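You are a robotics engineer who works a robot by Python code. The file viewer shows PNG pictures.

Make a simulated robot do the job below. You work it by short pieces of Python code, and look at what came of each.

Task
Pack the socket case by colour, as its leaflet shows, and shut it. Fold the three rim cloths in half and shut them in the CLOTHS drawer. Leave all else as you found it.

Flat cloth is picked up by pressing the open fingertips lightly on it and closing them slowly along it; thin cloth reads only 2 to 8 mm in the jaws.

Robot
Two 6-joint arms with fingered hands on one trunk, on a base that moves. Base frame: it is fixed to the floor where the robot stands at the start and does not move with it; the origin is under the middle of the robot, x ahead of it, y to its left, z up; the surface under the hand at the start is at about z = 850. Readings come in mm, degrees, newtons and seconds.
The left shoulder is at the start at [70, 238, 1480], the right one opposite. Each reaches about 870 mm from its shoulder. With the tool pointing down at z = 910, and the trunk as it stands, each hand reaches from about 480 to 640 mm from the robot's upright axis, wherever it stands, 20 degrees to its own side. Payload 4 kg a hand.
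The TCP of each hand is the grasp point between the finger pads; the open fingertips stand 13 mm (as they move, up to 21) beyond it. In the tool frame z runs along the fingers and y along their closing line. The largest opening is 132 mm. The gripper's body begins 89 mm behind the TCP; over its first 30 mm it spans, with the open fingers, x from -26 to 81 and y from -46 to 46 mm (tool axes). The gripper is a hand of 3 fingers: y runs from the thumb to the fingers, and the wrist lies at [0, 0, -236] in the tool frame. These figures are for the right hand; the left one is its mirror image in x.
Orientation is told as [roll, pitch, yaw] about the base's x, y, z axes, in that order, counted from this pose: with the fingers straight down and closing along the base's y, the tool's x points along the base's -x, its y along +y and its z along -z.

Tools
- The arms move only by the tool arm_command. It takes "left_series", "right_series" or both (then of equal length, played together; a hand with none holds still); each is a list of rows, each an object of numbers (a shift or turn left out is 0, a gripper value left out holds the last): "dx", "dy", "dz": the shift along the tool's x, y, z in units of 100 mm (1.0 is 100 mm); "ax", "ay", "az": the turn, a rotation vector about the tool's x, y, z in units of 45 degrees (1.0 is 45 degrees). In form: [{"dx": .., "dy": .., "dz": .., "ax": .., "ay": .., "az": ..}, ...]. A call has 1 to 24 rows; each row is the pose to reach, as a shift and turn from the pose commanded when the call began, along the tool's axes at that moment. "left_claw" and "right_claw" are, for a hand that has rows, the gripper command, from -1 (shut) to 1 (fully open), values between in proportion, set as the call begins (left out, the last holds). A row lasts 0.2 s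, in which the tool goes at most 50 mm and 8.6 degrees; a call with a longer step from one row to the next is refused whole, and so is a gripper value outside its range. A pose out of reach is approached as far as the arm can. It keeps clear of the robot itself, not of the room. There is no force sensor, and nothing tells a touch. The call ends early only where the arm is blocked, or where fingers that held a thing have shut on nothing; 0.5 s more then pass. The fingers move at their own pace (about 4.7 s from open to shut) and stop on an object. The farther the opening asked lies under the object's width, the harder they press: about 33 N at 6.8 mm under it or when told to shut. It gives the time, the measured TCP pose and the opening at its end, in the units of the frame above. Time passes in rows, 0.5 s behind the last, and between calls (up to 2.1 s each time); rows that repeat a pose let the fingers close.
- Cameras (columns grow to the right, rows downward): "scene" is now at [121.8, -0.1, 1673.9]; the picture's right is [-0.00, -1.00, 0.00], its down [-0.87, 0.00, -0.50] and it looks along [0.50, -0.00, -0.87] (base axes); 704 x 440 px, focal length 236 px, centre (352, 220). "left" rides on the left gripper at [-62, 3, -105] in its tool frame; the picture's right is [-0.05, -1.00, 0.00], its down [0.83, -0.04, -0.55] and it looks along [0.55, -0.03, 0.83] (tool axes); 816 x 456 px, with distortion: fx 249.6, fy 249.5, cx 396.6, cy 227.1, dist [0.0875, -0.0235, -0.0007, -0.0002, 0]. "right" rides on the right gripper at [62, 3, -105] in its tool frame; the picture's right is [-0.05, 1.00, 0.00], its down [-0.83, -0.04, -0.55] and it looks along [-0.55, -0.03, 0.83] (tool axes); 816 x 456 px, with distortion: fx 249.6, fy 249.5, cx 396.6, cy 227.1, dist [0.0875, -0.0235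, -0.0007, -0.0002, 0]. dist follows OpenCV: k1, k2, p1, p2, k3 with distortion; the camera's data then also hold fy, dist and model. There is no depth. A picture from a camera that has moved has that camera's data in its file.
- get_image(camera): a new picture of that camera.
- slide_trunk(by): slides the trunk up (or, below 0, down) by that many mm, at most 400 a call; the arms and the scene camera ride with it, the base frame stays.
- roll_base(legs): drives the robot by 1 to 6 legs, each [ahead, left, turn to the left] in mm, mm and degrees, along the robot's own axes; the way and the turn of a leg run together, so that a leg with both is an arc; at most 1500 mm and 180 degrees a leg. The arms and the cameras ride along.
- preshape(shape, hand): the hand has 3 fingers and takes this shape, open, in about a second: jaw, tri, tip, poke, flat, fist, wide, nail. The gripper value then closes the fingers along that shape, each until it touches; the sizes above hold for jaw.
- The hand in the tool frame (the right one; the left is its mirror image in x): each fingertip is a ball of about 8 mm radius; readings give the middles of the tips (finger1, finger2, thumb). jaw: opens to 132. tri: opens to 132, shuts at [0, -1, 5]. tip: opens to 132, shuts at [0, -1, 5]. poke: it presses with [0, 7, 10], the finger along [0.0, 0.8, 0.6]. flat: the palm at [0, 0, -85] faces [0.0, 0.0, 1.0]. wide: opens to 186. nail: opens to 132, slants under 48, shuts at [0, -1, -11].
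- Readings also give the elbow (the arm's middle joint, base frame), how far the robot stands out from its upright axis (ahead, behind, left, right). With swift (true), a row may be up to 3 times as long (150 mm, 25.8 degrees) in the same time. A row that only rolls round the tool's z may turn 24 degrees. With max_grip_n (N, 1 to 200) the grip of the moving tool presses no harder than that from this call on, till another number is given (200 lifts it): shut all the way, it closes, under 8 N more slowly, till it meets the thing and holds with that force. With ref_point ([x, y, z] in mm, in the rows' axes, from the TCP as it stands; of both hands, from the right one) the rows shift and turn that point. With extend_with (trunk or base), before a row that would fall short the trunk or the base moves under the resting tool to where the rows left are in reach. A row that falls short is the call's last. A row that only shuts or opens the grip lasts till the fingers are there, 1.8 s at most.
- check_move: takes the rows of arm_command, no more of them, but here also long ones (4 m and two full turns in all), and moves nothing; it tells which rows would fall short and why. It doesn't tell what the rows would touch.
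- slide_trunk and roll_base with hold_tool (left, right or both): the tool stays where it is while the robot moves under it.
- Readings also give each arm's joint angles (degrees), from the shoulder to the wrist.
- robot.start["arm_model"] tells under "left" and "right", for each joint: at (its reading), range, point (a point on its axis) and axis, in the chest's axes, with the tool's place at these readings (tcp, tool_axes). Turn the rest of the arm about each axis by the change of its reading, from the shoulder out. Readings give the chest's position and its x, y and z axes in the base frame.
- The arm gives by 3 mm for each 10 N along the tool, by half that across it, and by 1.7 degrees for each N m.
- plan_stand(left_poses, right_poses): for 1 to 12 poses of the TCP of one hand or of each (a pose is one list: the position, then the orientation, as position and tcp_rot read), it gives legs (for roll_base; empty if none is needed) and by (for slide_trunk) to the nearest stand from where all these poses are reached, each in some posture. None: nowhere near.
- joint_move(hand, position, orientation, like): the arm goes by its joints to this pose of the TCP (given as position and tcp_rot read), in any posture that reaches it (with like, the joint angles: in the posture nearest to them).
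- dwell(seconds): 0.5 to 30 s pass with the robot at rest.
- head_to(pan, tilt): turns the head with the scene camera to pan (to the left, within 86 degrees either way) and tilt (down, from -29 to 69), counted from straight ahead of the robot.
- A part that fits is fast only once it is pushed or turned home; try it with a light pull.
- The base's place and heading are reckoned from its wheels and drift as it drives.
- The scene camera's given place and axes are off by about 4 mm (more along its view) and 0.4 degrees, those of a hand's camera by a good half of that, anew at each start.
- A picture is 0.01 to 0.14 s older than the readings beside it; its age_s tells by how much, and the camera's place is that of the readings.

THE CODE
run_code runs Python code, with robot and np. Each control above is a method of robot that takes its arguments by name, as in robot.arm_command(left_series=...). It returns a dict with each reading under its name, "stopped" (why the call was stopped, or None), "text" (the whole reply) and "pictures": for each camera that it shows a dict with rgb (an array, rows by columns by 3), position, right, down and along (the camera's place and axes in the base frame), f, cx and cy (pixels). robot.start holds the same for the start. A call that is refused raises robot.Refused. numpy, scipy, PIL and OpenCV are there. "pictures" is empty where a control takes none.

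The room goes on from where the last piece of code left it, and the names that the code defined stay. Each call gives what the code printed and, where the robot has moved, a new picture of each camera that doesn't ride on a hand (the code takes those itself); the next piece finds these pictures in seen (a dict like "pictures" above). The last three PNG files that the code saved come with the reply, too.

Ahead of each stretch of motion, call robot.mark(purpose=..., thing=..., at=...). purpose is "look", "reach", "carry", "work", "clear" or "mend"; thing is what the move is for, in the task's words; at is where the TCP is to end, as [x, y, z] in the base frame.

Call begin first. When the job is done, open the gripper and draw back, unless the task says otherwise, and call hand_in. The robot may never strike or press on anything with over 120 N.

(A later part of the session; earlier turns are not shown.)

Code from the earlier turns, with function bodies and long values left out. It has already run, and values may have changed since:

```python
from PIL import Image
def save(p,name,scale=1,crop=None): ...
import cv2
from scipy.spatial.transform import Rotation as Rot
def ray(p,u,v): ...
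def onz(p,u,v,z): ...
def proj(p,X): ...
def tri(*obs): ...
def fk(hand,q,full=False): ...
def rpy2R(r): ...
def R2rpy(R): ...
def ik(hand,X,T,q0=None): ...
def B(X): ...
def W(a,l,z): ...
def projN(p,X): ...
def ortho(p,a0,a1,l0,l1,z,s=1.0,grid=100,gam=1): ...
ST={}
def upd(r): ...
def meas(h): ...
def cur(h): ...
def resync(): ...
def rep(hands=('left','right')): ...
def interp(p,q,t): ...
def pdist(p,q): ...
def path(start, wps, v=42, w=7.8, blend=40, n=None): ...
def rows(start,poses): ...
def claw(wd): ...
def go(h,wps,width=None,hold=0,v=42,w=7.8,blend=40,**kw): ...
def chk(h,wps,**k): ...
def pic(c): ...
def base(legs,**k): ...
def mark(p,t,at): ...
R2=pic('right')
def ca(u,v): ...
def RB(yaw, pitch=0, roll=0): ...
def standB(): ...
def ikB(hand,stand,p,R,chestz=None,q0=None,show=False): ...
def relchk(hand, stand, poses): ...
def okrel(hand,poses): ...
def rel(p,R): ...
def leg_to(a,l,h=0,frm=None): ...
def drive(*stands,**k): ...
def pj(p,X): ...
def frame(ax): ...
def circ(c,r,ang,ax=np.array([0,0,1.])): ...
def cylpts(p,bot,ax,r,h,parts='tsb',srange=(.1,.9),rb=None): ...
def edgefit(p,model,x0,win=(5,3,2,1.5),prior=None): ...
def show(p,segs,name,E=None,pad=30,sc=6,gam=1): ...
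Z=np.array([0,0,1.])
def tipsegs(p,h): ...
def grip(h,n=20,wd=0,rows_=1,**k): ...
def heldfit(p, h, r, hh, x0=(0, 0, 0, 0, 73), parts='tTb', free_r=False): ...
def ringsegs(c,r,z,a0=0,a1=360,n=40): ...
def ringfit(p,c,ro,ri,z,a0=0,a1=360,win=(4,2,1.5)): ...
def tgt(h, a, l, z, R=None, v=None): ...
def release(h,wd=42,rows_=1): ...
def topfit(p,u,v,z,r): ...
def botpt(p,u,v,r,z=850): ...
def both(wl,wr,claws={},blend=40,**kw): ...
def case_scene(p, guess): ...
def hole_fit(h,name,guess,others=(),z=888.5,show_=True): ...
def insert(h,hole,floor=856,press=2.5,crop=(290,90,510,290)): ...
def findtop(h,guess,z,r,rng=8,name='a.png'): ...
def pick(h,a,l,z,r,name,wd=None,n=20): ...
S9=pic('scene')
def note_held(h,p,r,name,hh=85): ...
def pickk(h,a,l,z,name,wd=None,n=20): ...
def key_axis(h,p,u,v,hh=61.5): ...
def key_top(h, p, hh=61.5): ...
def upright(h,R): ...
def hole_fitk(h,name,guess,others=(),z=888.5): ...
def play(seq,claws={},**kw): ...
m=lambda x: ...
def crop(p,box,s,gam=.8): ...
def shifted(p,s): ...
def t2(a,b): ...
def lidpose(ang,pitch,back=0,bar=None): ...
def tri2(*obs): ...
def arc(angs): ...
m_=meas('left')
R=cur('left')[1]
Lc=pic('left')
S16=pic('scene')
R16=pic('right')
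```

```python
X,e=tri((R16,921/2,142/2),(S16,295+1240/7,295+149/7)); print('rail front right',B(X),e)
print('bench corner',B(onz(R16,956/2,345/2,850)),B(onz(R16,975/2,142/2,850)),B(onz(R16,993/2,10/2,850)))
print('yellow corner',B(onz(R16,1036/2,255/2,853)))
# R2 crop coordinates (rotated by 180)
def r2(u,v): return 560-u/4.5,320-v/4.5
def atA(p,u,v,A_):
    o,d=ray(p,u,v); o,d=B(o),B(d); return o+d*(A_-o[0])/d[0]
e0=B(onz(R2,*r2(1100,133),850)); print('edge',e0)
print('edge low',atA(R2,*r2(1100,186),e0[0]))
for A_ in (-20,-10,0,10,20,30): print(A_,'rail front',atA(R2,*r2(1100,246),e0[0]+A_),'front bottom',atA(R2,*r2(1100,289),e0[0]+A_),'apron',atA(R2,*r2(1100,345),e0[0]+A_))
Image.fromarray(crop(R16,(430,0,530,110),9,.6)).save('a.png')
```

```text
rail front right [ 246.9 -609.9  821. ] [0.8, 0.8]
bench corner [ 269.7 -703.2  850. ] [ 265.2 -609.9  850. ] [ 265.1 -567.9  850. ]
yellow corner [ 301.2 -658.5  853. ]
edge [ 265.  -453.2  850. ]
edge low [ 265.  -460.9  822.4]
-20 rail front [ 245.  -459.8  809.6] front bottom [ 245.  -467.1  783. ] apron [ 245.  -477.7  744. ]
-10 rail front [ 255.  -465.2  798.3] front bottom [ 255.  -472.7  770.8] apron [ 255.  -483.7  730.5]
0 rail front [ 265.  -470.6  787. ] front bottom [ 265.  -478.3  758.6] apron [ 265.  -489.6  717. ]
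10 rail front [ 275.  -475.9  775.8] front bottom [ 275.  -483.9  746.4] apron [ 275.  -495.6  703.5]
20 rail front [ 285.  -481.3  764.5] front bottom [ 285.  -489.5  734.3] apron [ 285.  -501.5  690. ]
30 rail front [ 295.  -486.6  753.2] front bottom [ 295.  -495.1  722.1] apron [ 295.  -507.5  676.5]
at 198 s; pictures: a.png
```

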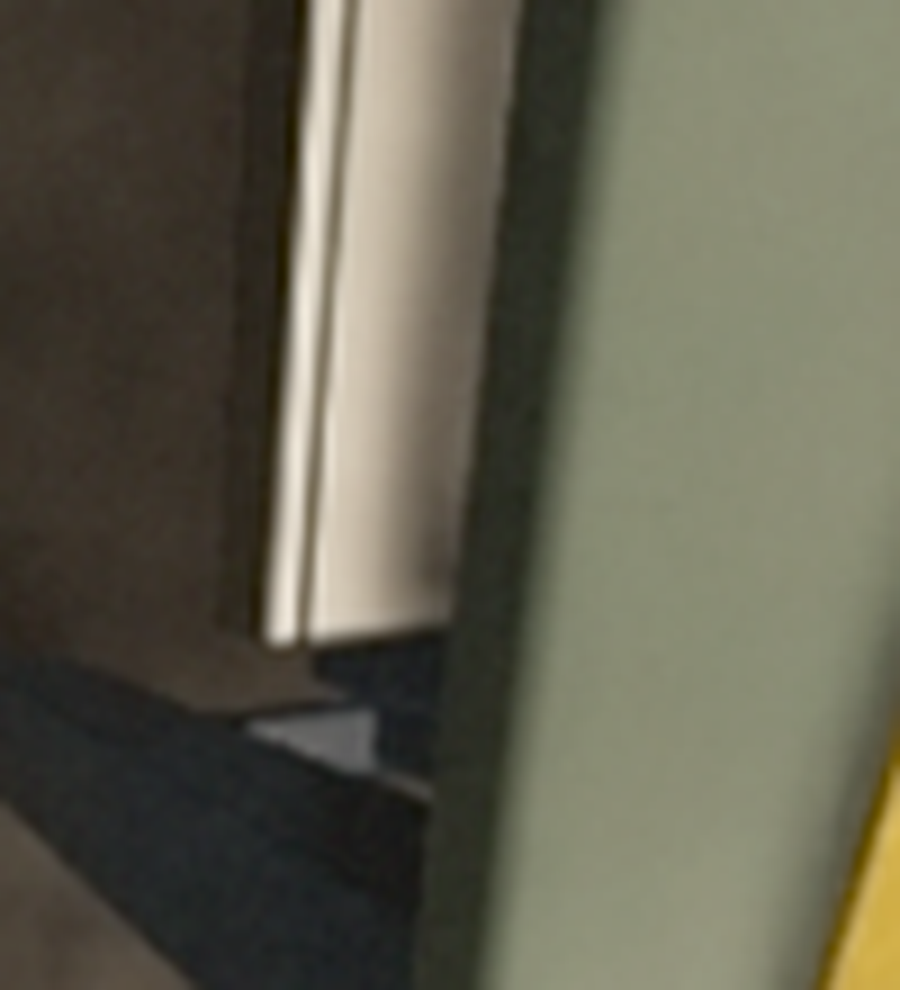

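```python
st=standB(); print(st)
for L_ in (-400,-450,-500):
  for q0 in ([-20,10,0,60,10,40,0],[-20,10,0,60,150,-40,-150]):
    print(L_)
    for A_ in (190,257,100,-50):
        q0,e=ikB('right',st,(A_,L_,790),RB(-90,92),chestz=1340,q0=q0); print('   ',A_,q0,round(e,1))
def jpath(h,qa,qb,cz):
    a,l,hd=standB(); Rz=Rot.from_euler('z',hd-22.4,degrees=True).as_matrix(); c=W(a,l,cz)+Rz@np.array([2.8,0,0])
    return np.array([B(c+Rz@fk(h,np.array(qa)*(1-t)+np.array(qb)*t)[0]) for t in np.linspace(0,1,9)])
qb,e=ikB('right',st,(170,-430,790),RB(-90,92),chestz=1340,q0=[-20,10,0,60,10,40,0])
print(jpath('right',ST['right_joint angles'],qb,1340))
```

```text
(np.float64(-155.98139247865996), np.float64(-175.26427245853114), -0.5)
-400
    190 [-29.4  -1.7   0.   68.1  -1.7  53.3  -0.4] 0.0
    257 [-20.9  -1.7   0.   64.6  -1.6  48.3  -0.5] 0.0
    100 [-38.5  -1.6   0.   67.9  -1.7  62.6  -0.4] 0.0
    -50 [-46.5  -1.3   0.   54.6  -1.5  83.9  -0.7] 0.0
-400
    190 [ -33.7   -0.4    0.    79.8  164.   -41.8 -168.7] 67.1
    257 [ -24.7    0.8    0.    75.6  164.   -37.5 -166.9] 60.2
    100 [ -43.9   -2.     0.    81.   164.   -50.6 -171.7] 77.4
    -50 [ -52.4   -0.1    0.    68.4  164.   -72.6 -172. ] 96.7
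-450
    190 [-29.2   4.4   0.   67.7   2.2  53.5   2.5] 0.0
    257 [-20.7   4.2   0.   64.2   1.5  48.5   2.9] 0.0
    100 [-38.4   4.5   0.   67.5   2.7  62.8   2.2] 0.0
    -50 [-46.3   4.1   0.   54.1   2.6  84.1   2.5] 0.0
-450
    190 [ -30.9    7.4    0.    76.7  164.   -42.  -162. ] 88.6
    257 [ -22.5    8.1    0.    72.9  164.   -37.8 -160.1] 75.2
    100 [ -40.2    5.9    0.    76.5  164.   -51.8 -166. ] 105.5
    -50 [ -18.3    9.7    0.     2.   164.  -112.9 -172. ] 104.2
-500
    190 [-28.5  10.4   0.   65.6   5.8  54.7   5.6] 0.0
    257 [-19.9   9.9   0.   62.    4.2  49.8   6.5] 0.0
    100 [-37.6  10.5   0.   65.5   6.8  63.9   5.1] 0.0
    -50 [-45.2   9.4   0.   51.5   6.4  85.4   5.9] 0.0
-500
    190 [ -24.1   15.1    0.    64.2  164.   -50.  -156.1] 106.4
    257 [ -18.    14.9    0.    64.6  164.   -42.7 -154.2] 87.9
    100 [  -3.5   14.7    0.     2.   164.  -100.6 -167.4] 105.9
    -50 [ -18.2   13.9    0.     2.   164.  -112.7 -172. ] 108.6
[[ 182.2 -652.3  873.9]
 [ 220.7 -650.9  833.4]
 [ 247.2 -649.9  803.4]
 [ 260.2 -644.1  781.8]
 [ 260.3 -628.5  767.6]
 [ 249.5 -599.7  760.5]
 [ 229.9 -556.1  761.1]
 [ 203.5 -498.6  770.7]
 [ 171.4 -430.   790.9]]
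at 198 s; pictures: none, as the robot has not moved
```

```python
def trace(h,ps,cz=None,every=1):
    q0=np.array(ST[h+'_joint angles']); mx=0
    for i,(p,R) in enumerate(ps):
        q,e=ikB(h,standB(),B(p),R,chestz=cz,q0=q0); d=np.abs(q-q0).max(); q0=q
        if i%every==0 or d>20 or e>1: print(i,B(p),q,'err %.1f step %.0f'%(e,d))
def Rr(pitch,roll=0): return rel((0,0,0),RB(-90,pitch,roll))[1]
yw=-237.7
wr=[rel((310,yw-60,990),RB(-90,22)),rel((310,yw,960),RB(-90,42)),rel((325,yw,932),RB(-90,90))]
pr=path(cur('right'),wr,blend=15); trace('right',pr)
r=chk('right',wr,blend=15)
wl=[(W(225,160,1040),RB(-90,40)),(W(364,-5,1120),RB(-90,18,-11))]
trace('left',path(cur('left'),wl),every=2); r=chk('left',wl)
```

```text
0 [ 179.6 -636.5 1009. ] [-26.   66.3   0.  109.9  58.5 -70.8  19.1] err 0.0 step 3
1 [ 172.9 -598.3 1004.5] [-30.6  64.3   0.  117.2  50.7 -67.2  26.5] err 0.0 step 8
2 [ 166.2 -560.1 1000. ] [-33.1  56.9   0.  123.2  39.9 -67.8  29.6] err 0.0 step 11
3 [ 159.5 -521.9  995.5] [-34.9  44.9   0.  127.9  28.1 -69.8  27.5] err 0.0 step 12
4 [ 153.  -483.7  990.7] [-37.3  29.9   0.  130.9  16.1 -69.7  20.4] err 0.0 step 15
5 [ 151.6 -456.5  980.4] [-41.5  17.1   0.  130.4   6.7 -59.8  12.7] err 0.0 step 13
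6 [ 151.8 -434.8  969.6] [-45.2   7.2   0.  127.5   1.6 -46.7   6. ] err 0.0 step 13
7 [ 152.7 -421.3  961.2] [-47.7   1.9   0.  123.3  -0.  -32.7   1.9] err 0.0 step 14
8 [ 154.6 -417.5  955.8] [-49.    0.5   0.  118.3  -0.2 -19.2   0.8] err 0.0 step 14
9 [ 156.8 -416.   951.1] [-48.9   0.1   0.  112.3  -0.2  -6.    0.3] err 0.0 step 13
10 [ 159.  -415.7  946.8] [-47.6   0.    0.  105.4  -0.    6.8   0. ] err 0.0 step 13
11 [ 161.3 -415.7  942.6] [-45.1   0.    0.   97.5  -0.   19.5   0. ] err 0.0 step 13
12 [ 163.5 -415.8  938.3] [-41.5   0.    0.   88.5  -0.   32.1   0. ] err 0.0 step 13
13 [ 165.8 -415.8  934.1] [-36.7   0.    0.   78.3  -0.   44.8   0. ] err 0.0 step 13
14 [ 166.9 -415.8  932. ] [-33.9   0.    0.   72.5  -0.   51.4   0. ] err 0.0 step 7
every row is in reach
right fingertips at the last pose, as now bent (base frame): [[6.0, -439.0, 960.0], [-3.0, -461.0, 960.0], [0.0, -449.0, 901.0]]
0 [216.5 179.7 979.4] [-43.6  34.4   0.  115.7  -7.7 -22.3  41.7] err 0.0 step 12
2 [ 236.7  146.5 1043.9] [-35.9  41.5   0.  131.   13.4 -53.1  32.9] err 0.0 step 15
4 [ 282.4   91.8 1073.1] [-15.4  21.1   0.  129.8  18.7 -80.8  13.8] err 0.0 step 13
6 [ 329.    36.5 1099.9] [   2.3    3.6    0.   122.    11.6 -100.3    4.3] err 0.0 step 8
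8 [ 364.   -5. 1120.] [  14.    -4.7    0.   112.6    6.5 -108.4    2.2] err 0.0 step 4
every row is in reach
left fingertips at the last pose, as now bent (base frame): [[348.0, -161.0, 1123.0], [359.0, -139.0, 1119.0], [317.0, -135.0, 1109.0]]
at 198 s; pictures: scene
```

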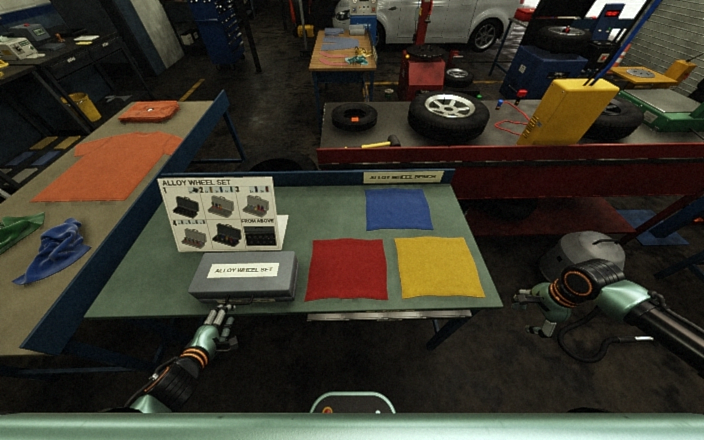

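```python
mark("reach","CLOTHS drawer",W(167,-416,792))
both(wl,wr,claws={'right':claw(56),'left':claw(46)},blend=15); rep()
upd(robot.slide_trunk(by=-140)); resync(); rep()
R17=pic('right'); Image.fromarray(np.rot90(crop(R17,(0,0,816,456),1.6,.5),1)).save('a.png'); print(B(R17['position']))
```

```text
off left dB [-0.4  2.7 -0.7] ang 0.1
t 201.5 stopped None base [-211.0, -102.6, -22.9] chest z 1479.3
  left B [ 363.6   -2.3 1119.3] rot [18.2, -10.5, -115.9] w 45.7 q [13.4, -3.3, 0.0, 113.5, 8.0, -108.7, 2.8]
  right B [ 167.1 -415.5  932.3] rot [90.0, -0.2, -113.0] w 54.7 q [-34.4, -0.4, 0.0, 72.9, -0.2, 51.5, -0.4]
t 203.8 stopped None base [-211.0, -102.6, -22.9] chest z 1339.2
  left B [364.   -2.6 980.1] rot [18.3, -10.5, -115.8] w 45.7 q [13.5, -3.4, 0.0, 113.5, 8.0, -108.8, 2.9]
  right B [ 166.7 -415.8  792.2] rot [89.9, -0.2, -113.0] w 54.7 q [-34.5, -0.3, 0.0, 73.1, -0.2, 51.3, -0.4]
[  61.5 -352.3  796.2]
at 204 s; pictures: scene, a.png
```

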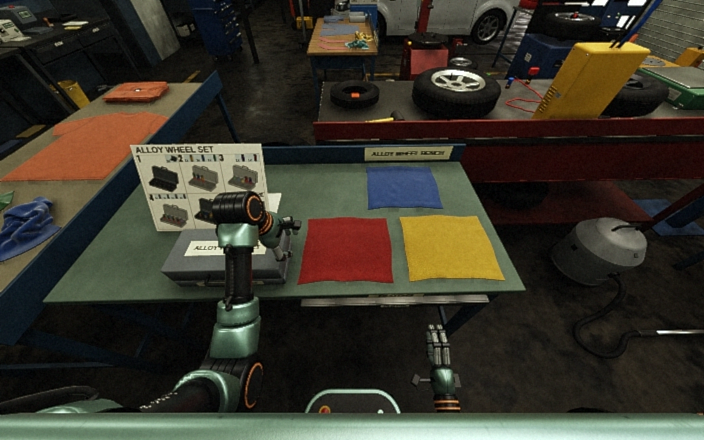

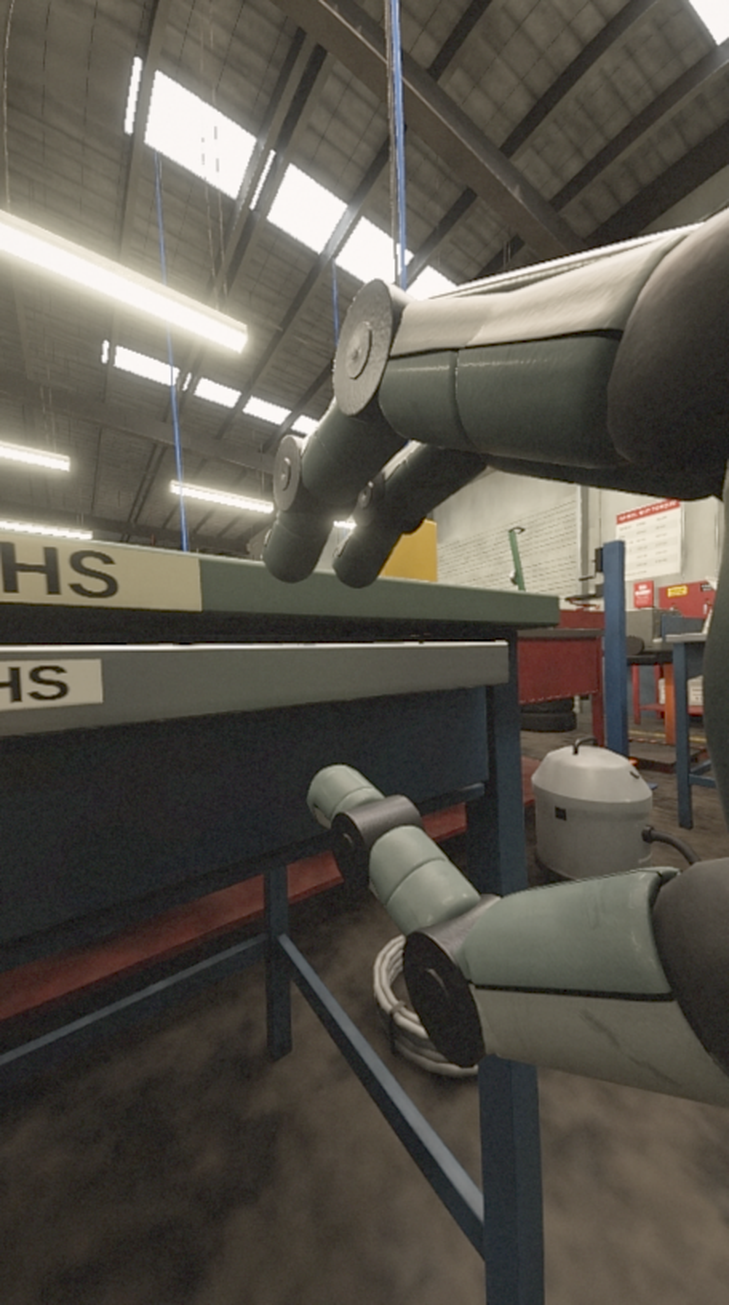

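```python
def r17(x,y): return 816-y/1.6,x/1.6
X,e=tri((R16,921/2,142/2),(R17,*r17(508,644))); print('lip top right',B(X),e); lipA=B(X)[0]
for n,(x,y) in dict(top=(240,646),bot=(240,714),topR=(508,644),botR=(508,683),top0=(10,649),bot0=(10,736)).items(): print(n,atA(R17,*r17(x,y),lipA))
print('bench top edge',atA(R17,*r17(200,557),264),'low',atA(R17,*r17(200,611),264), 'corner',B(tri((R16,956/2,345/2),(R17,*r17(558,597)))[0]))
o,d=ray(R17,*r17(486,781)); o,d=B(o),B(d); print('front bottom right',o+d*(-612-o[1])/d[1])
Image.fromarray(np.rot90(crop(R17,(290,220,460,360),6,.45),1)).save('a.png')
```

```text
lip top right [ 250.5 -611.3  803.6] [1.0, 1.0]
top [ 250.5 -411.5  804.7]
bot [ 250.5 -410.   772.9]
topR [ 250.5 -613.   803.5]
botR [ 250.5 -611.7  774.3]
top0 [ 250.5 -333.5  804.4]
bot0 [ 250.5 -332.2  774.3]
bench top edge [ 264.  -399.5  847.4] low [ 264.  -397.9  822.1] corner [ 268.8 -706.2  845.7]
front bottom right [ 274.3 -612.   694.9]
at 204 s; pictures: a.png
```

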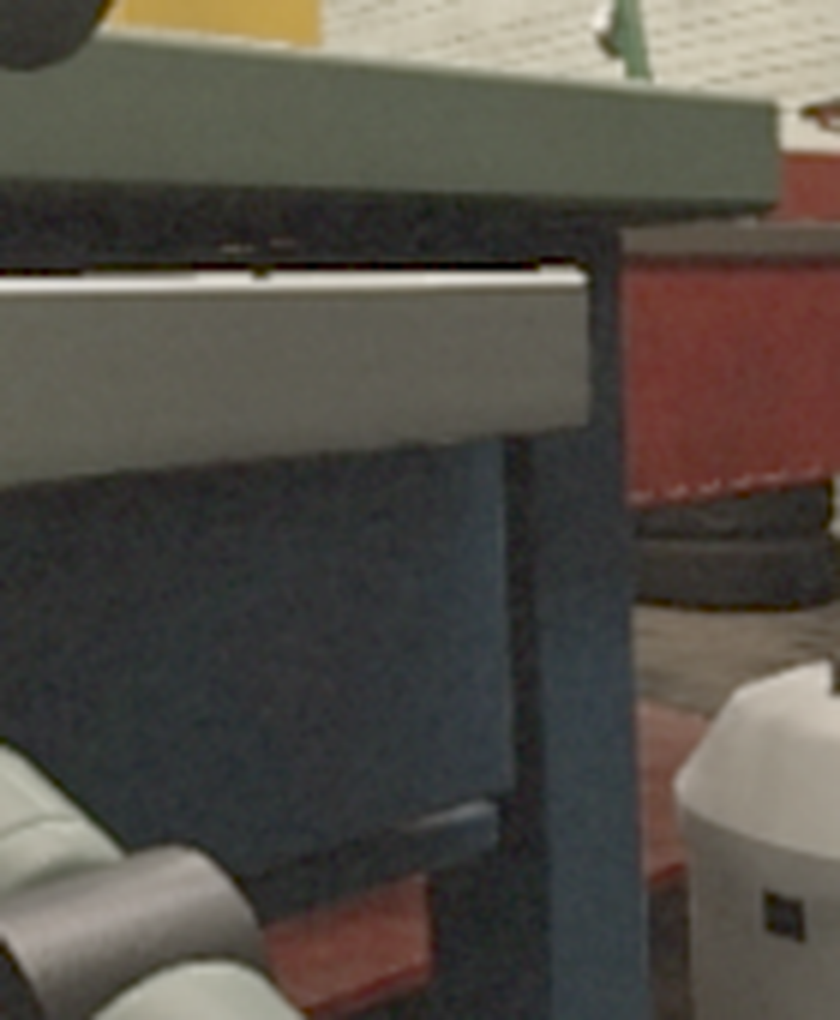

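```python
Rd=Rr(97)
mark("reach","CLOTHS drawer",W(252,-416,791.3))
go('right',[(W(225,-416,790.5),Rd,25),(W(252,-416,791.2),Rd,10)],width=42,blend=5); rep(['right']); print(ST['right_fingertips'])
Image.fromarray(np.rot90(crop(pic('right'),(250,60,550,330),3.5,.45),1)).save('a.png')
```

```text
t 205.4 stopped None base [-211.0, -102.6, -22.9] chest z 1339.2
  right B [ 252.2 -415.6  791.1] rot [97.1, 0.3, -113.0] w 42.5 q [-18.4, -0.4, 0.0, 57.6, -0.1, 58.0, 0.0]
[[12.6, 27.8, 5.0], [-11.5, 29.0, 4.8], [0.2, -30.2, 5.1]]
at 205 s; pictures: scene, a.png
```

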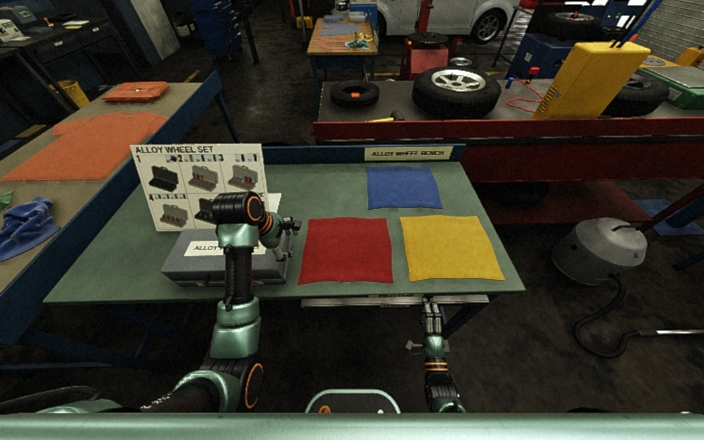

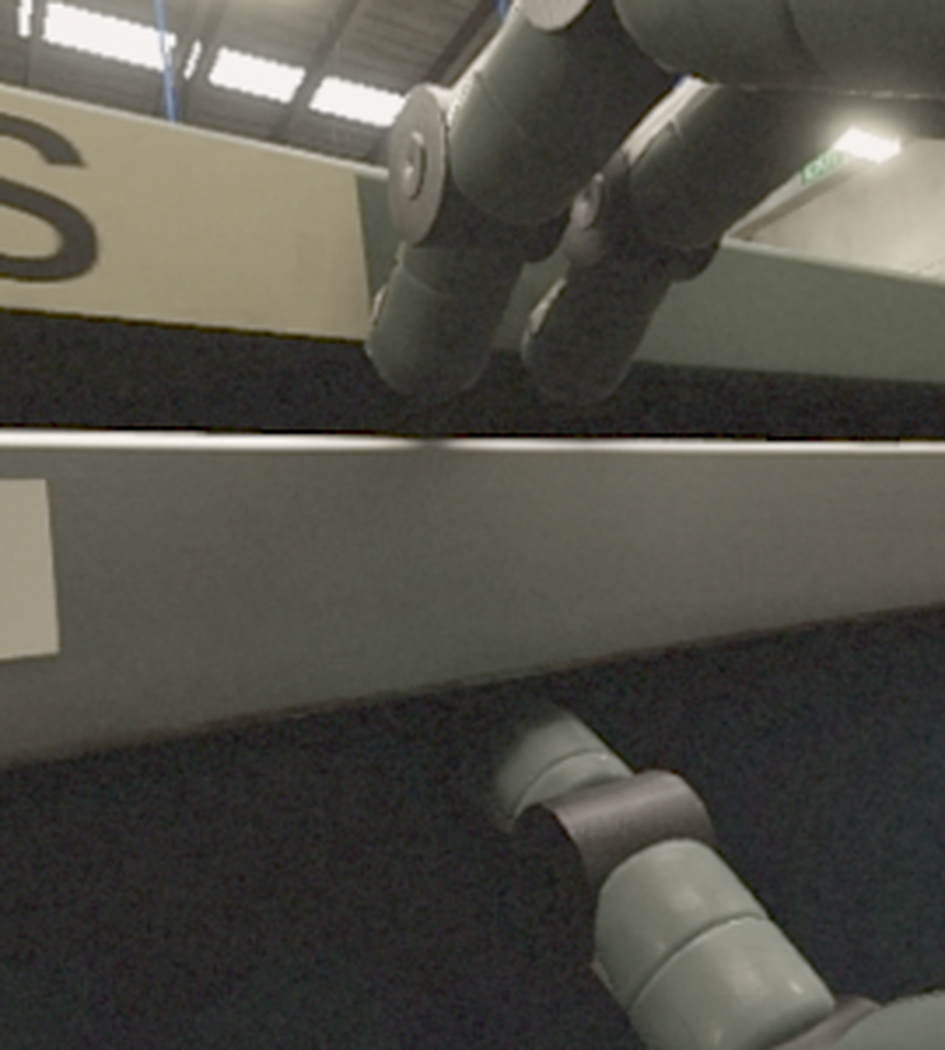

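```python
grip('right',33); rep(['right'])
def dpos(d): return W(252-d,-416-0.015*d,791.2)
mark("work","CLOTHS drawer",dpos(300))
go('right',[(dpos(20),Rd,10),(dpos(190),Rd,28)],blend=5); rep(['right']); print(B(meas('right')[0]-cur('right')[0]),ST['right_fingertips'])
Image.fromarray(np.rot90(crop(pic('right'),(200,0,600,400),2.5,.45),1)).save('a.png')
Image.fromarray(crop(pic('scene'),(280,260,540,420),5,.6)).save('b.png')
```

```text
grip 25.6 [[11.7, 18.2, 3.7], [-12.2, 18.4, 4.0], [-0.2, -20.3, 3.0]] t 206.9
t 206.9 stopped None base [-211.0, -102.6, -22.9] chest z 1339.2
  right B [ 254.3 -415.7  791.9] rot [97.6, 0.3, -113.0] w 25.6 q [-17.9, -0.4, 0.0, 56.9, -0.1, 58.7, 0.0]
off right dB [7.4 0.3 1.2] ang 0.9
t 209.2 stopped None base [-211.0, -102.6, -22.9] chest z 1339.2
  right B [  69.4 -418.5  792.4] rot [97.9, 0.3, -112.9] w 24.8 q [-36.6, 0.2, 0.0, 58.2, 0.1, 76.6, 0.4]
[7.4 0.3 1.2] [[11.7, 18.2, 3.7], [-12.2, 18.4, 4.0], [-0.2, -20.3, 3.0]]
at 209 s; pictures: scene, a.png, b.png
```

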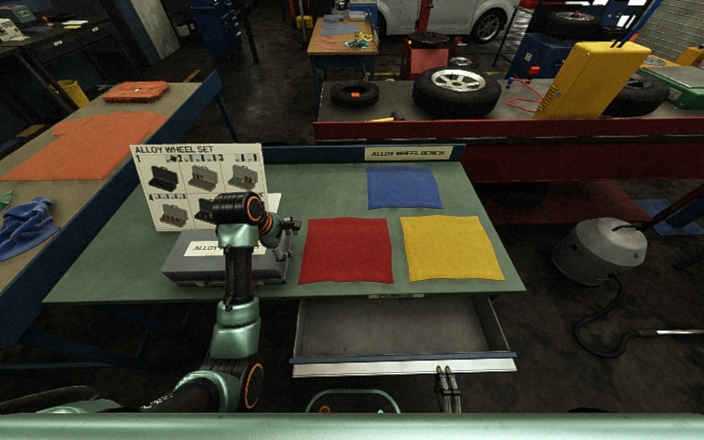

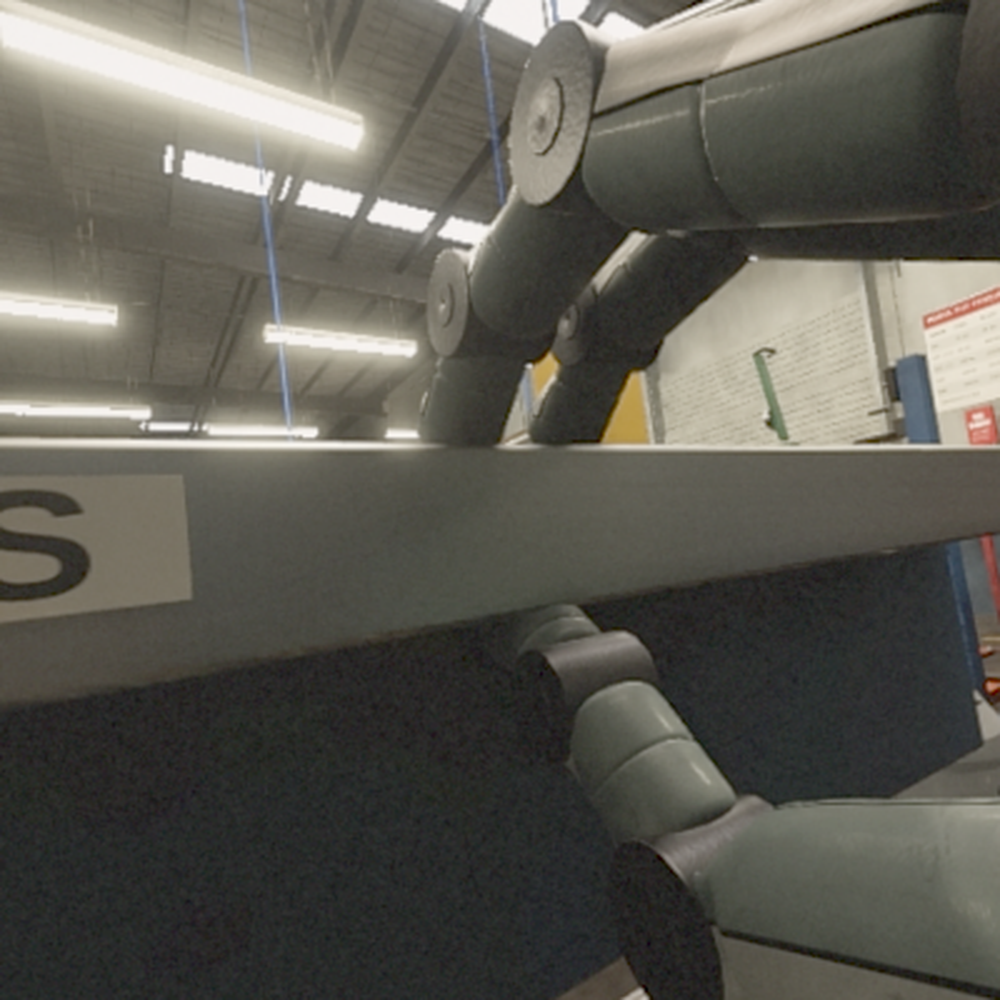

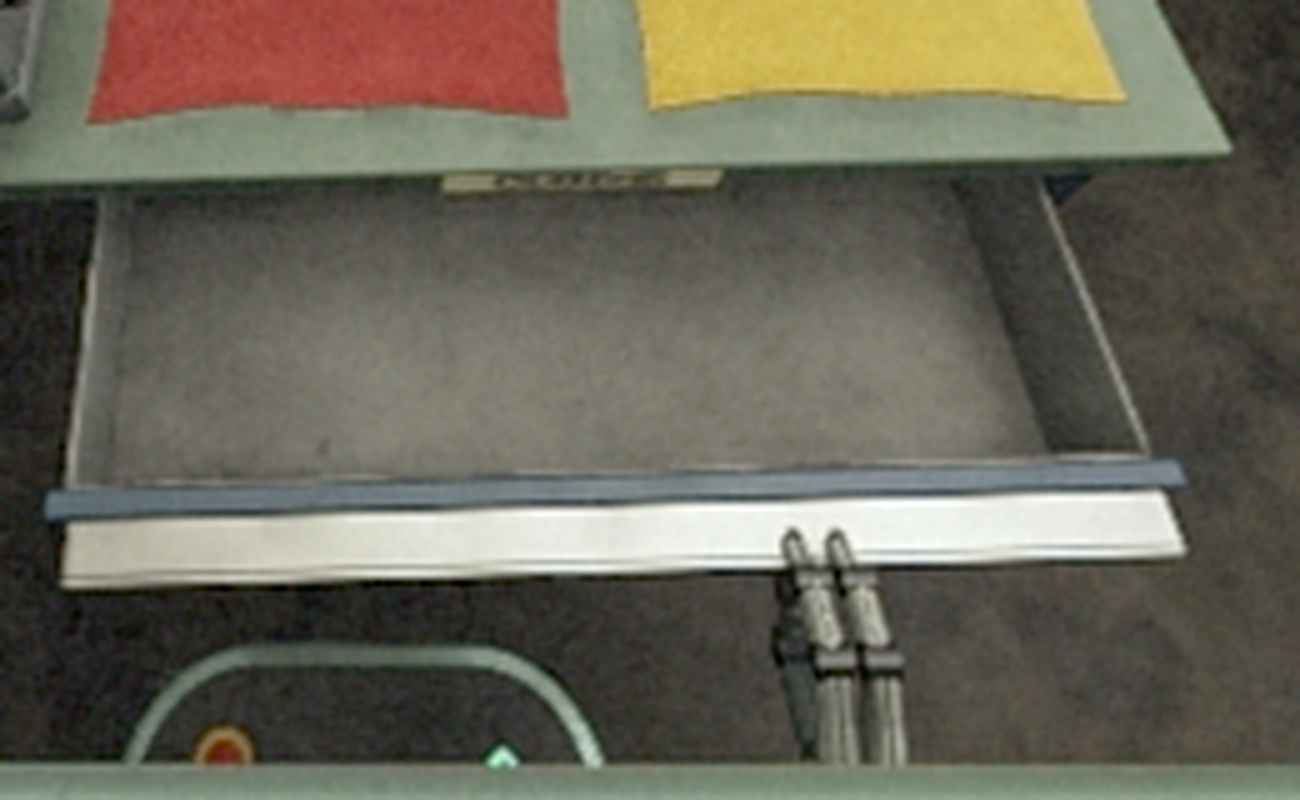

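```python
r=chk('right',[(dpos(340),Rd)])
for d in (270,305,338):
    go('right',[(dpos(d),Rd)],v=20 if d==270 else 12); e=B(meas('right')[0]-cur('right')[0]); print(d,e,ST['right_grip_width'])
    if e[0]>11: break
rep(['right'])
Image.fromarray(crop(pic('scene'),(270,260,550,420),5,.6)).save('b.png')
```

```text
every row is in reach
right fingertips at the last pose, as now bent (base frame): [[-235.0, -346.0, 808.0], [-244.0, -368.0, 808.0], [-236.0, -358.0, 770.0]]
off right dB [8.2 0.3 1.1] ang 1.1
270 [8.2 0.3 1.1] 24.8
off right dB [8.1 0.2 1.1] ang 1.1
305 [8.1 0.2 1.1] 24.8
off right dB [8.4 0.2 1.1] ang 1.1
338 [8.4 0.2 1.1] 24.8
t 213.1 stopped None base [-211.0, -102.6, -22.9] chest z 1339.2
  right B [ -77.6 -420.8  792.3] rot [98.1, 0.3, -112.9] w 24.8 q [-39.3, 0.5, 0.0, 36.2, 0.4, 101.3, 0.8]
at 213 s; pictures: scene, b.png
```

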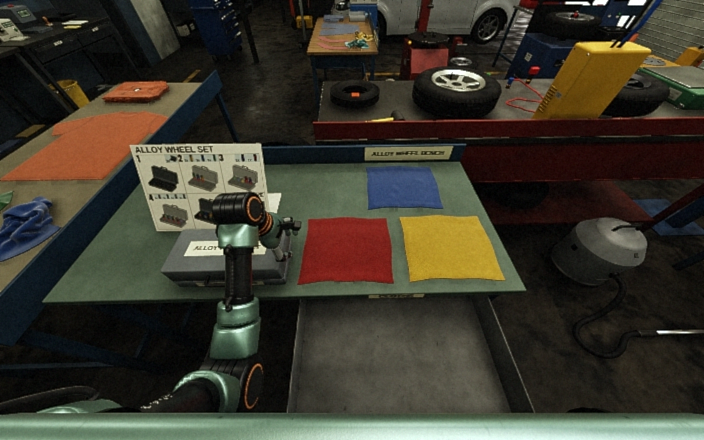

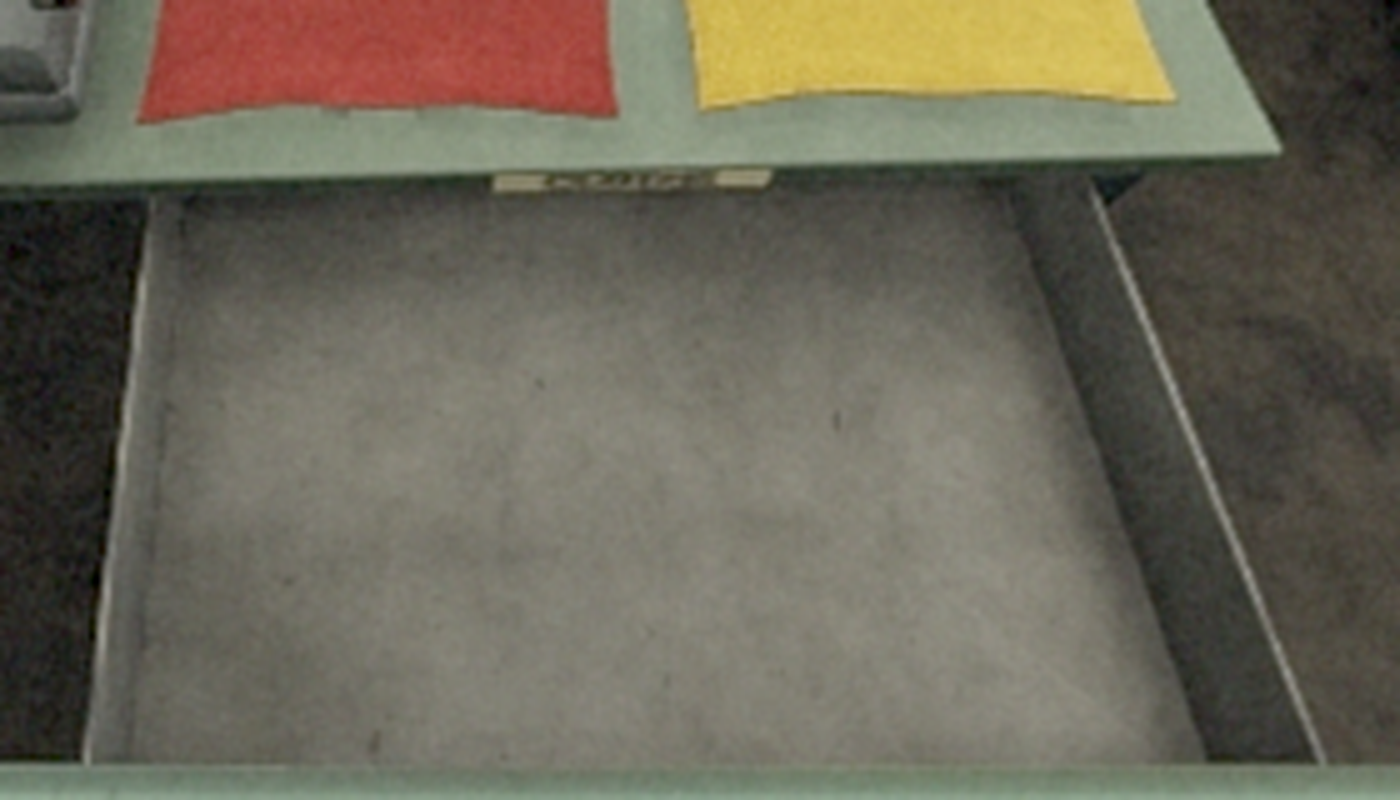

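```python
S18=pic('scene')
def cmask(im,col):
    im=np.asarray(im).astype(float); r,g,b=im[...,0],im[...,1],im[...,2]
    if col=='red': return (r>1.35*g)&(r>40)
    if col=='yellow': return (r>1.6*b)&(g>1.4*b)&(r>g*1.02)&(r>60)
    if col=='blue': return (b>1.15*g)&(b>1.25*r)&(b>35)
def outline(p,col,box,z=853,s=1.):
    a0,a1,l0,l1=box; im=ortho(p,a0,a1,l0,l1,z,s,0); m=cmask(cv2.GaussianBlur(im,(0,0),1),col).astype(np.uint8)
    cs,_=cv2.findContours(m,cv2.RETR_EXTERNAL,cv2.CHAIN_APPROX_NONE); c=max(cs,key=cv2.contourArea)[:,0]
    P_=np.stack([a1-c[:,1]/s,l1-c[:,0]/s],1); C={n:P_[np.argmax(P_@d)] for n,d in dict(NL=(-1,1),NR=(-1,-1),FL=(1,1),FR=(1,-1)).items()}
    return P_,C
def edges_at(P_,l):
    k=np.abs(P_[:,1]-l)<3; return P_[k,0].min(),P_[k,0].max()
Pr,Cr=outline(S18,'red',(250,620,-350,20)); print(Cr,[edges_at(Pr,l) for l in (-40,-100,-165,-230,-290)])
print('drawer rim',B(onz(S18,270+150/5,260+200/5,800)),B(onz(S18,270+88/5,260+760/5,800)),B(onz(S18,270+1093/5,260+195/5,800)),B(onz(S18,270+1322/5,260+760/5,800)))
for z in (700,705,710): print('floor',z,B(onz(S18,270+183/5,260+220/5,z)),B(onz(S18,270+134/5,260+750/5,z)),B(onz(S18,270+1015/5,260+210/5,z)),B(onz(S18,270+1205/5,260+755/5,z)))
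p0=meas('right')[0]; xr=B(p0)[0]+156
wr=[rel((xr-22,yw,793),RB(-90,97))+(15,),rel((xr-24,yw,885),RB(-90,97))+(35,),rel((320,yw,892),RB(-90,90)),rel((410,yw,925),RB(-90,52)),(W(432,-292,925),RB(-90,0,5))]
pr=path(meas('right'),wr,blend=20); trace('right',pr,every=2)
for p_,R in [((432,-292,864),RB(-90,0,4)),((432,-292,1010),RB(-90,20,14))]: ikB('right',standB(),p_,R,show=True,q0=[30,-5,0,50,0,-100,0])
for p_,R in [((432,-38,864),RB(-90,0,-4)),((432,-38,1010),RB(-90,20,-14))]: ikB('left',standB(),p_,R,show=True,q0=[30,-5,0,50,0,-100,0])
```

```text
{'NL': array([297., -12.]), 'NR': array([ 296., -310.]), 'FL': array([560., -20.]), 'FR': array([ 559., -316.])} [(np.float64(297.0), np.float64(562.0)), (np.float64(305.0), np.float64(565.0)), (np.float64(303.0), np.float64(570.0)), (np.float64(303.0), np.float64(563.0)), (np.float64(296.0), np.float64(562.0))]
drawer rim [266.3 -14.9 800. ] [-12.5 -20.8 800. ] [ 263.2 -621.   800. ] [ -18.9 -625.9  800. ]
floor 700 [290.2 -18.6 700. ] [ -7.  -24.7 700. ] [ 291.2 -619.7  700. ] [ -15.5 -621.7  700. ]
floor 705 [288.4 -19.6 705. ] [ -7.1 -25.6 705. ] [ 289.3 -617.1  705. ] [ -15.6 -619.1  705. ]
floor 710 [286.5 -20.5 710. ] [ -7.2 -26.5 710. ] [ 287.5 -614.5  710. ] [ -15.6 -616.5  710. ]
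0 [ -84.6 -418.7  792.5] [-39.6   0.5   0.   36.2   0.4 101.1   0.6] err 0.0 step 0
2 [-102.5 -413.4  830.4] [-51.8   0.    0.   54.6  -0.   94.2  -0. ] err 0.0 step 17
4 [ -78.6 -413.6  885.7] [-64.    0.    0.   78.6  -0.   81.7  -0. ] err 0.0 step 11
6 [   3.3 -414.4  887.8] [-61.8   0.    0.   90.4  -0.   65.5  -0. ] err 0.0 step 8
8 [  85.1 -415.1  890. ] [-56.3   0.    0.   98.   -0.   50.2  -0. ] err 0.0 step 8
10 [ 165.5 -415.8  894.4] [-49.6   0.    0.  105.1  -0.   31.7   0. ] err 0.0 step 11
12 [ 204.5 -416.1  907.6] [-48.9   0.    0.  120.9 -10.5  -0.   10.5] err 0.0 step 16
14 [ 240.8 -415.9  920.7] [-40.1  -0.2   0.  131.    0.1 -34.1  -0.2] err 0.0 step 17
16 [ 287.8 -391.7  925. ] [-21.6  -8.5   0.  129.7  -3.1 -66.4  -6.1] err 0.0 step 15
18 [ 340.3 -355.4  925. ] [ -0.6 -14.4   0.  116.5 -10.3 -89.   -6.1] err 0.0 step 10
20 [ 392.7 -319.2  925. ] [  19.8  -14.4    0.    93.6  -10.5 -102.    -0.1] err 0.0 step 13
22 [ 432. -292.  925.] [  36.5  -13.1    0.    68.2   -5.7 -104.7    5.8] err 0.0 step 10
right [ 432. -292.  864.] q [ 35.5 -12.4   0.   58.9  -6.1 -94.5   6.2] err 0.0 elbow [ 117.4 -346.3 1102. ] wrist [ 432.  -308.5 1099.8]
right [ 432. -292. 1010.] q [  26.2  -12.9    0.    98.2    1.4 -104.3    1.3] err 0.0 elbow [  76.2 -343.3 1072.5] wrist [ 353.5 -349.2 1225.5]
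left [432. -38. 864.] q [ 34.1  -9.2   0.   62.   -3.6 -96.    5.2] err 0.0 elbow [ 116.6    9.  1094.3] wrist [ 431.9  -21.6 1099.8]
left [ 432.  -38. 1010.] q [  25.7   -7.5    0.    99.9    6.6 -105.3    3. ] err 0.0 elbow [  79.5   18.3 1066.4] wrist [ 353.5   19.1 1225.5]
at 213 s; pictures: none, as the robot has not moved
```

```python
mark("clear","CLOTHS drawer",rel((xr-25,yw,868),RB(0))[0])
m_=meas('right'); play({'right':[(m_[0]+W(-1,0,-.5),Rd)]*3},{'right':claw(48)})
go('right',[rel((xr-27,yw,792),RB(-90,97))],v=18); print(ST['right_grip_width'])
upd(robot.slide_trunk(by=75)); resync(); rep()
wr=[rel((xr-15,yw,884),RB(-90,97))+(25,),rel((320,yw,892),RB(-90,90)),rel((425,yw,930),RB(-90,48)),(W(430,-297,920),RB(-90,0,7))]
pr=path(cur('right'),wr,blend=20); trace('right',pr,every=2); r=chk('right',wr+[(W(430,-297,863),RB(-90,0,4.5))],blend=20)
wl=[(W(430,-37,920),RB(-90,0,-2.5))]
r=chk('left',wl+[(W(430,-37,863),RB(-90,0,0))])
```

```text
49.0
t 217.5 stopped None base [-211.0, -102.6, -22.9] chest z 1413.8
  left B [ 363.8   -2.7 1053.4] rot [18.2, -10.5, -115.8] w 45.7 q [13.4, -3.4, 0.0, 113.4, 7.9, -108.6, 2.8]
  right B [-105.2 -413.1  865. ] rot [97.0, 0.3, -113.0] w 49.0 q [-37.9, -0.3, 0.0, 28.7, -0.1, 106.3, 0.1]
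0 [ -99.4 -413.3  875.5] [-43.2  -0.    0.   39.9   0.  100.2   0.1] err 0.0 step 11
2 [ -27.1 -414.1  886.1] [-48.2   0.    0.   61.9  -0.   81.5  -0. ] err 0.0 step 9
4 [  53.7 -414.8  888.6] [-46.2   0.    0.   73.3  -0.   65.8  -0. ] err 0.0 step 8
6 [ 134.5 -415.5  891.1] [-40.9   0.    0.   79.8  -0.   51.9   0. ] err 0.0 step 7
8 [ 191.1 -416.   902.6] [-42.    0.    0.   96.9  -0.   23.4   0. ] err 0.0 step 16
10 [ 228.6 -416.3  916.1] [-40.1   0.    0.  111.8   0.   -8.4  -0. ] err 0.0 step 16
12 [ 267.4 -413.3  928.2] [-30.1  -0.8   0.  118.9   0.1 -40.5  -0.7] err 0.0 step 16
14 [ 316.5 -380.3  927. ] [-12.6  -7.1   0.  113.   -3.1 -66.9  -3.5] err 0.0 step 12
16 [ 366.9 -343.3  923.9] [  6.7 -10.3   0.   96.5  -5.7 -84.6  -1.2] err 0.0 step 10
18 [ 417.4 -306.3  920.8] [ 28.1 -10.5   0.   67.8  -3.  -92.1   3.9] err 0.0 step 16
right hand would fall short: row 16, 17, 18, 19, 20, 21 (row 16: the arm would meet the robot's body; short by 11.0 mm and 3.0 degrees; another posture of the arm reaches the last pose; with extend_with the robot looks for a place from which the rows are in reach)
right fingertips at the last pose, as now bent (base frame): [[318.0, -437.0, 860.0], [309.0, -459.0, 858.0], [254.0, -424.0, 860.0]]
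every row is in reach
left fingertips at the last pose, as now bent (base frame): [[407.0, -222.0, 859.0], [417.0, -199.0, 859.0], [354.0, -187.0, 860.0]]
at 218 s; pictures: scene
```

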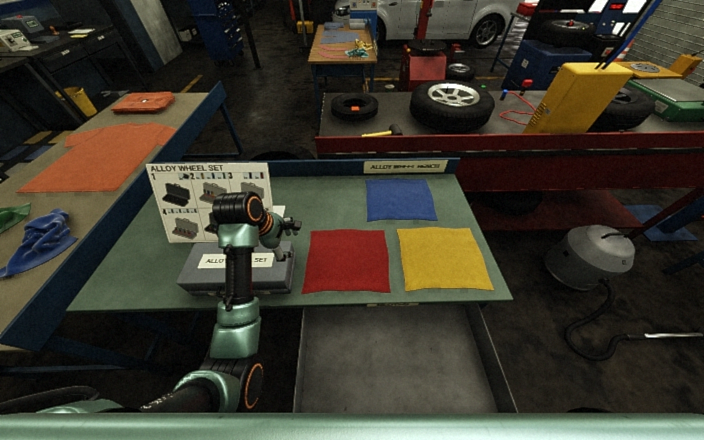

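```python
def pose_from_q(h,q):
    a,l,hd=standB(); Rz=Rot.from_euler('z',hd-22.4,degrees=True).as_matrix(); Rc=Rz@Rot.from_euler('y',0.15,degrees=True).as_matrix(); c=W(a,l,ST['chest position'][2])+Rz@np.array([2.8,0,0])
    X,T=fk(h,q); return c+Rc@X,Rc@T
for q1,q4 in [(-35,90),(-20,90),(-10,90),(0,90),(10,80),(20,70),(30,60),(40,45),(50,35),(60,30)]:
    lo,hi=-20,0
    for k in range(6):
        mid=(lo+hi)/2; ps=pose_from_q('left',[q1,mid,0,q4,0,-80,0])
        if 'fall short' in robot.check_move(left_series=rows(cur('left'),[ps]))['text']: lo=mid
        else: hi=mid
    print(q1,q4,round(hi,1))
```

```text
-35 90 -7.8
-20 90 -9.7
-10 90 -10.3
0 90 -10.3
10 80 -10.0
20 70 -10.0
30 60 -11.6
40 45 -12.8
50 35 -14.4
60 30 -15.9
at 218 s; pictures: scene
```

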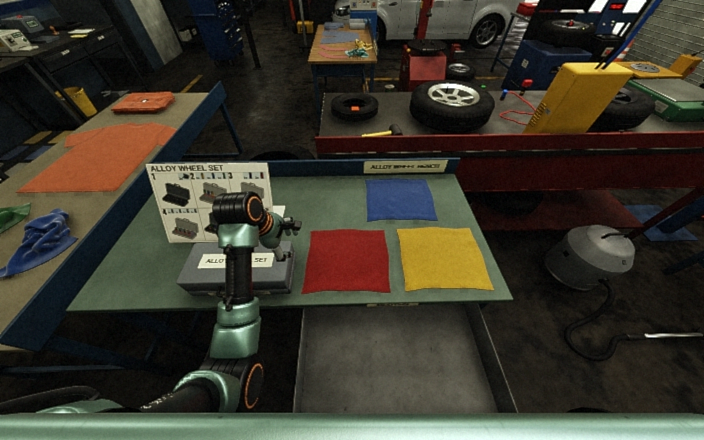

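```python
def q2lim(q1): return np.interp(q1,[-50,-35,-20,-10,0,10,20,30,40,50,60],[-6.5,-7.8,-9.6,-10.2,-10.2,-9.9,-9.9,-11.4,-12.7,-14.3,-15.8])
def autotilt(h,p,pitch,st=None,cz=None,mar=1.0,mn=0,yaw=-90):
    sg=1 if h=='right' else -1; st=standB() if st is None else st; q=[20,-5,0,70,0,-80,0]
    for t in np.arange(mn,40,1.):
        q,e=ikB(h,st,p,RB(yaw,pitch,sg*t),chestz=cz,q0=q)
        if q[1]>=q2lim(q[0])+mar: return sg*t,q,e
    return sg*t,q,e
def AP(h,p,pitch,v=None,**k):
    t,q,e=autotilt(h,p,pitch,**k)
    if e>1: print('unreach',h,p,pitch,e)
    return (W(*p),RB(k.get('yaw',-90),pitch,t))+(() if v is None else (v,))
for h,p_ in [('right',(430,-295,863)),('right',(430,-295,905)),('left',(430,-37,863)),('left',(430,-37,905))]: print(h,p_,autotilt(h,p_,0))
wr=[rel((xr-15,yw,884),RB(-90,97))+(25,),rel((320,yw,892),RB(-90,90)),rel((425,yw,930),RB(-90,48)),(W(385,-355,925),RB(-90,12,3)),AP('right',(430,-295,905),0)]
wl=[AP('left',(415,-35,960),4),AP('left',(430,-37,905),0)]
r1=chk('right',wr,blend=20); r2_=chk('left',wl,blend=20)
if 'fall short' not in r1['text']+r2_['text']:
    mark("reach","red rim cloth",W(430,-295,905))
    both(wl,wr,claws={'left':claw(46),'right':claw(46)},blend=20); rep()
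    Lr=pic('left'); Rr_=pic('right'); save(Lr,'l.png',1.5); Image.fromarray(crop(Rr_,(0,0,816,456),1.5,.7)).save('r.png')
    Image.fromarray(np.hstack([ortho(Lr,250,620,-150,60,853,2,50),ortho(Rr_,250,620,-400,-190,853,2,50,.7)])).save('a.png')
```

```text
right (430, -295, 863) (np.float64(2.0), array([ 38.2, -11.4,   0. ,  40.7,  -7.1, -79.2,   7.9]), np.float64(3.0684028201300333e-13))
right (430, -295, 905) (np.float64(6.0), array([ 35.1, -10.7,   0. ,  53.7,  -2.7, -88.7,   5.7]), np.float64(1.8077444606047397e-13))
left (430, -37, 863) (np.float64(-0.0), array([ 36.4,  -9.6,   0. ,  44.3,  -7.8, -81.1,   7.4]), np.float64(9.724925794393139e-13))
left (430, -37, 905) (np.float64(-0.0), array([ 34.3, -10.4,   0. ,  55.3,  -8.5, -90.1,   6.4]), np.float64(2.692550254061577e-13))
every row is in reach
right fingertips at the last pose, as now bent (base frame): [[319.0, -435.0, 903.0], [310.0, -457.0, 900.0], [255.0, -422.0, 902.0]]
every row is in reach
left fingertips at the last pose, as now bent (base frame): [[407.0, -222.0, 901.0], [416.0, -199.0, 901.0], [354.0, -186.0, 902.0]]
t 222.9 stopped None base [-211.0, -102.6, -22.9] chest z 1413.7
  left B [430.  -37.6 906.4] rot [0.0, -0.2, -112.6] w 45.7 q [32.6, -10.3, 0.0, 58.7, -8.5, -91.6, 5.7]
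  right B [ 429.4 -293.4  906.7] rot [0.1, 5.7, -112.1] w 46.8 q [33.5, -11.6, 0.0, 56.8, -4.0, -90.1, 5.5]
at 223 s; pictures: scene, l.png, r.png, a.png
```

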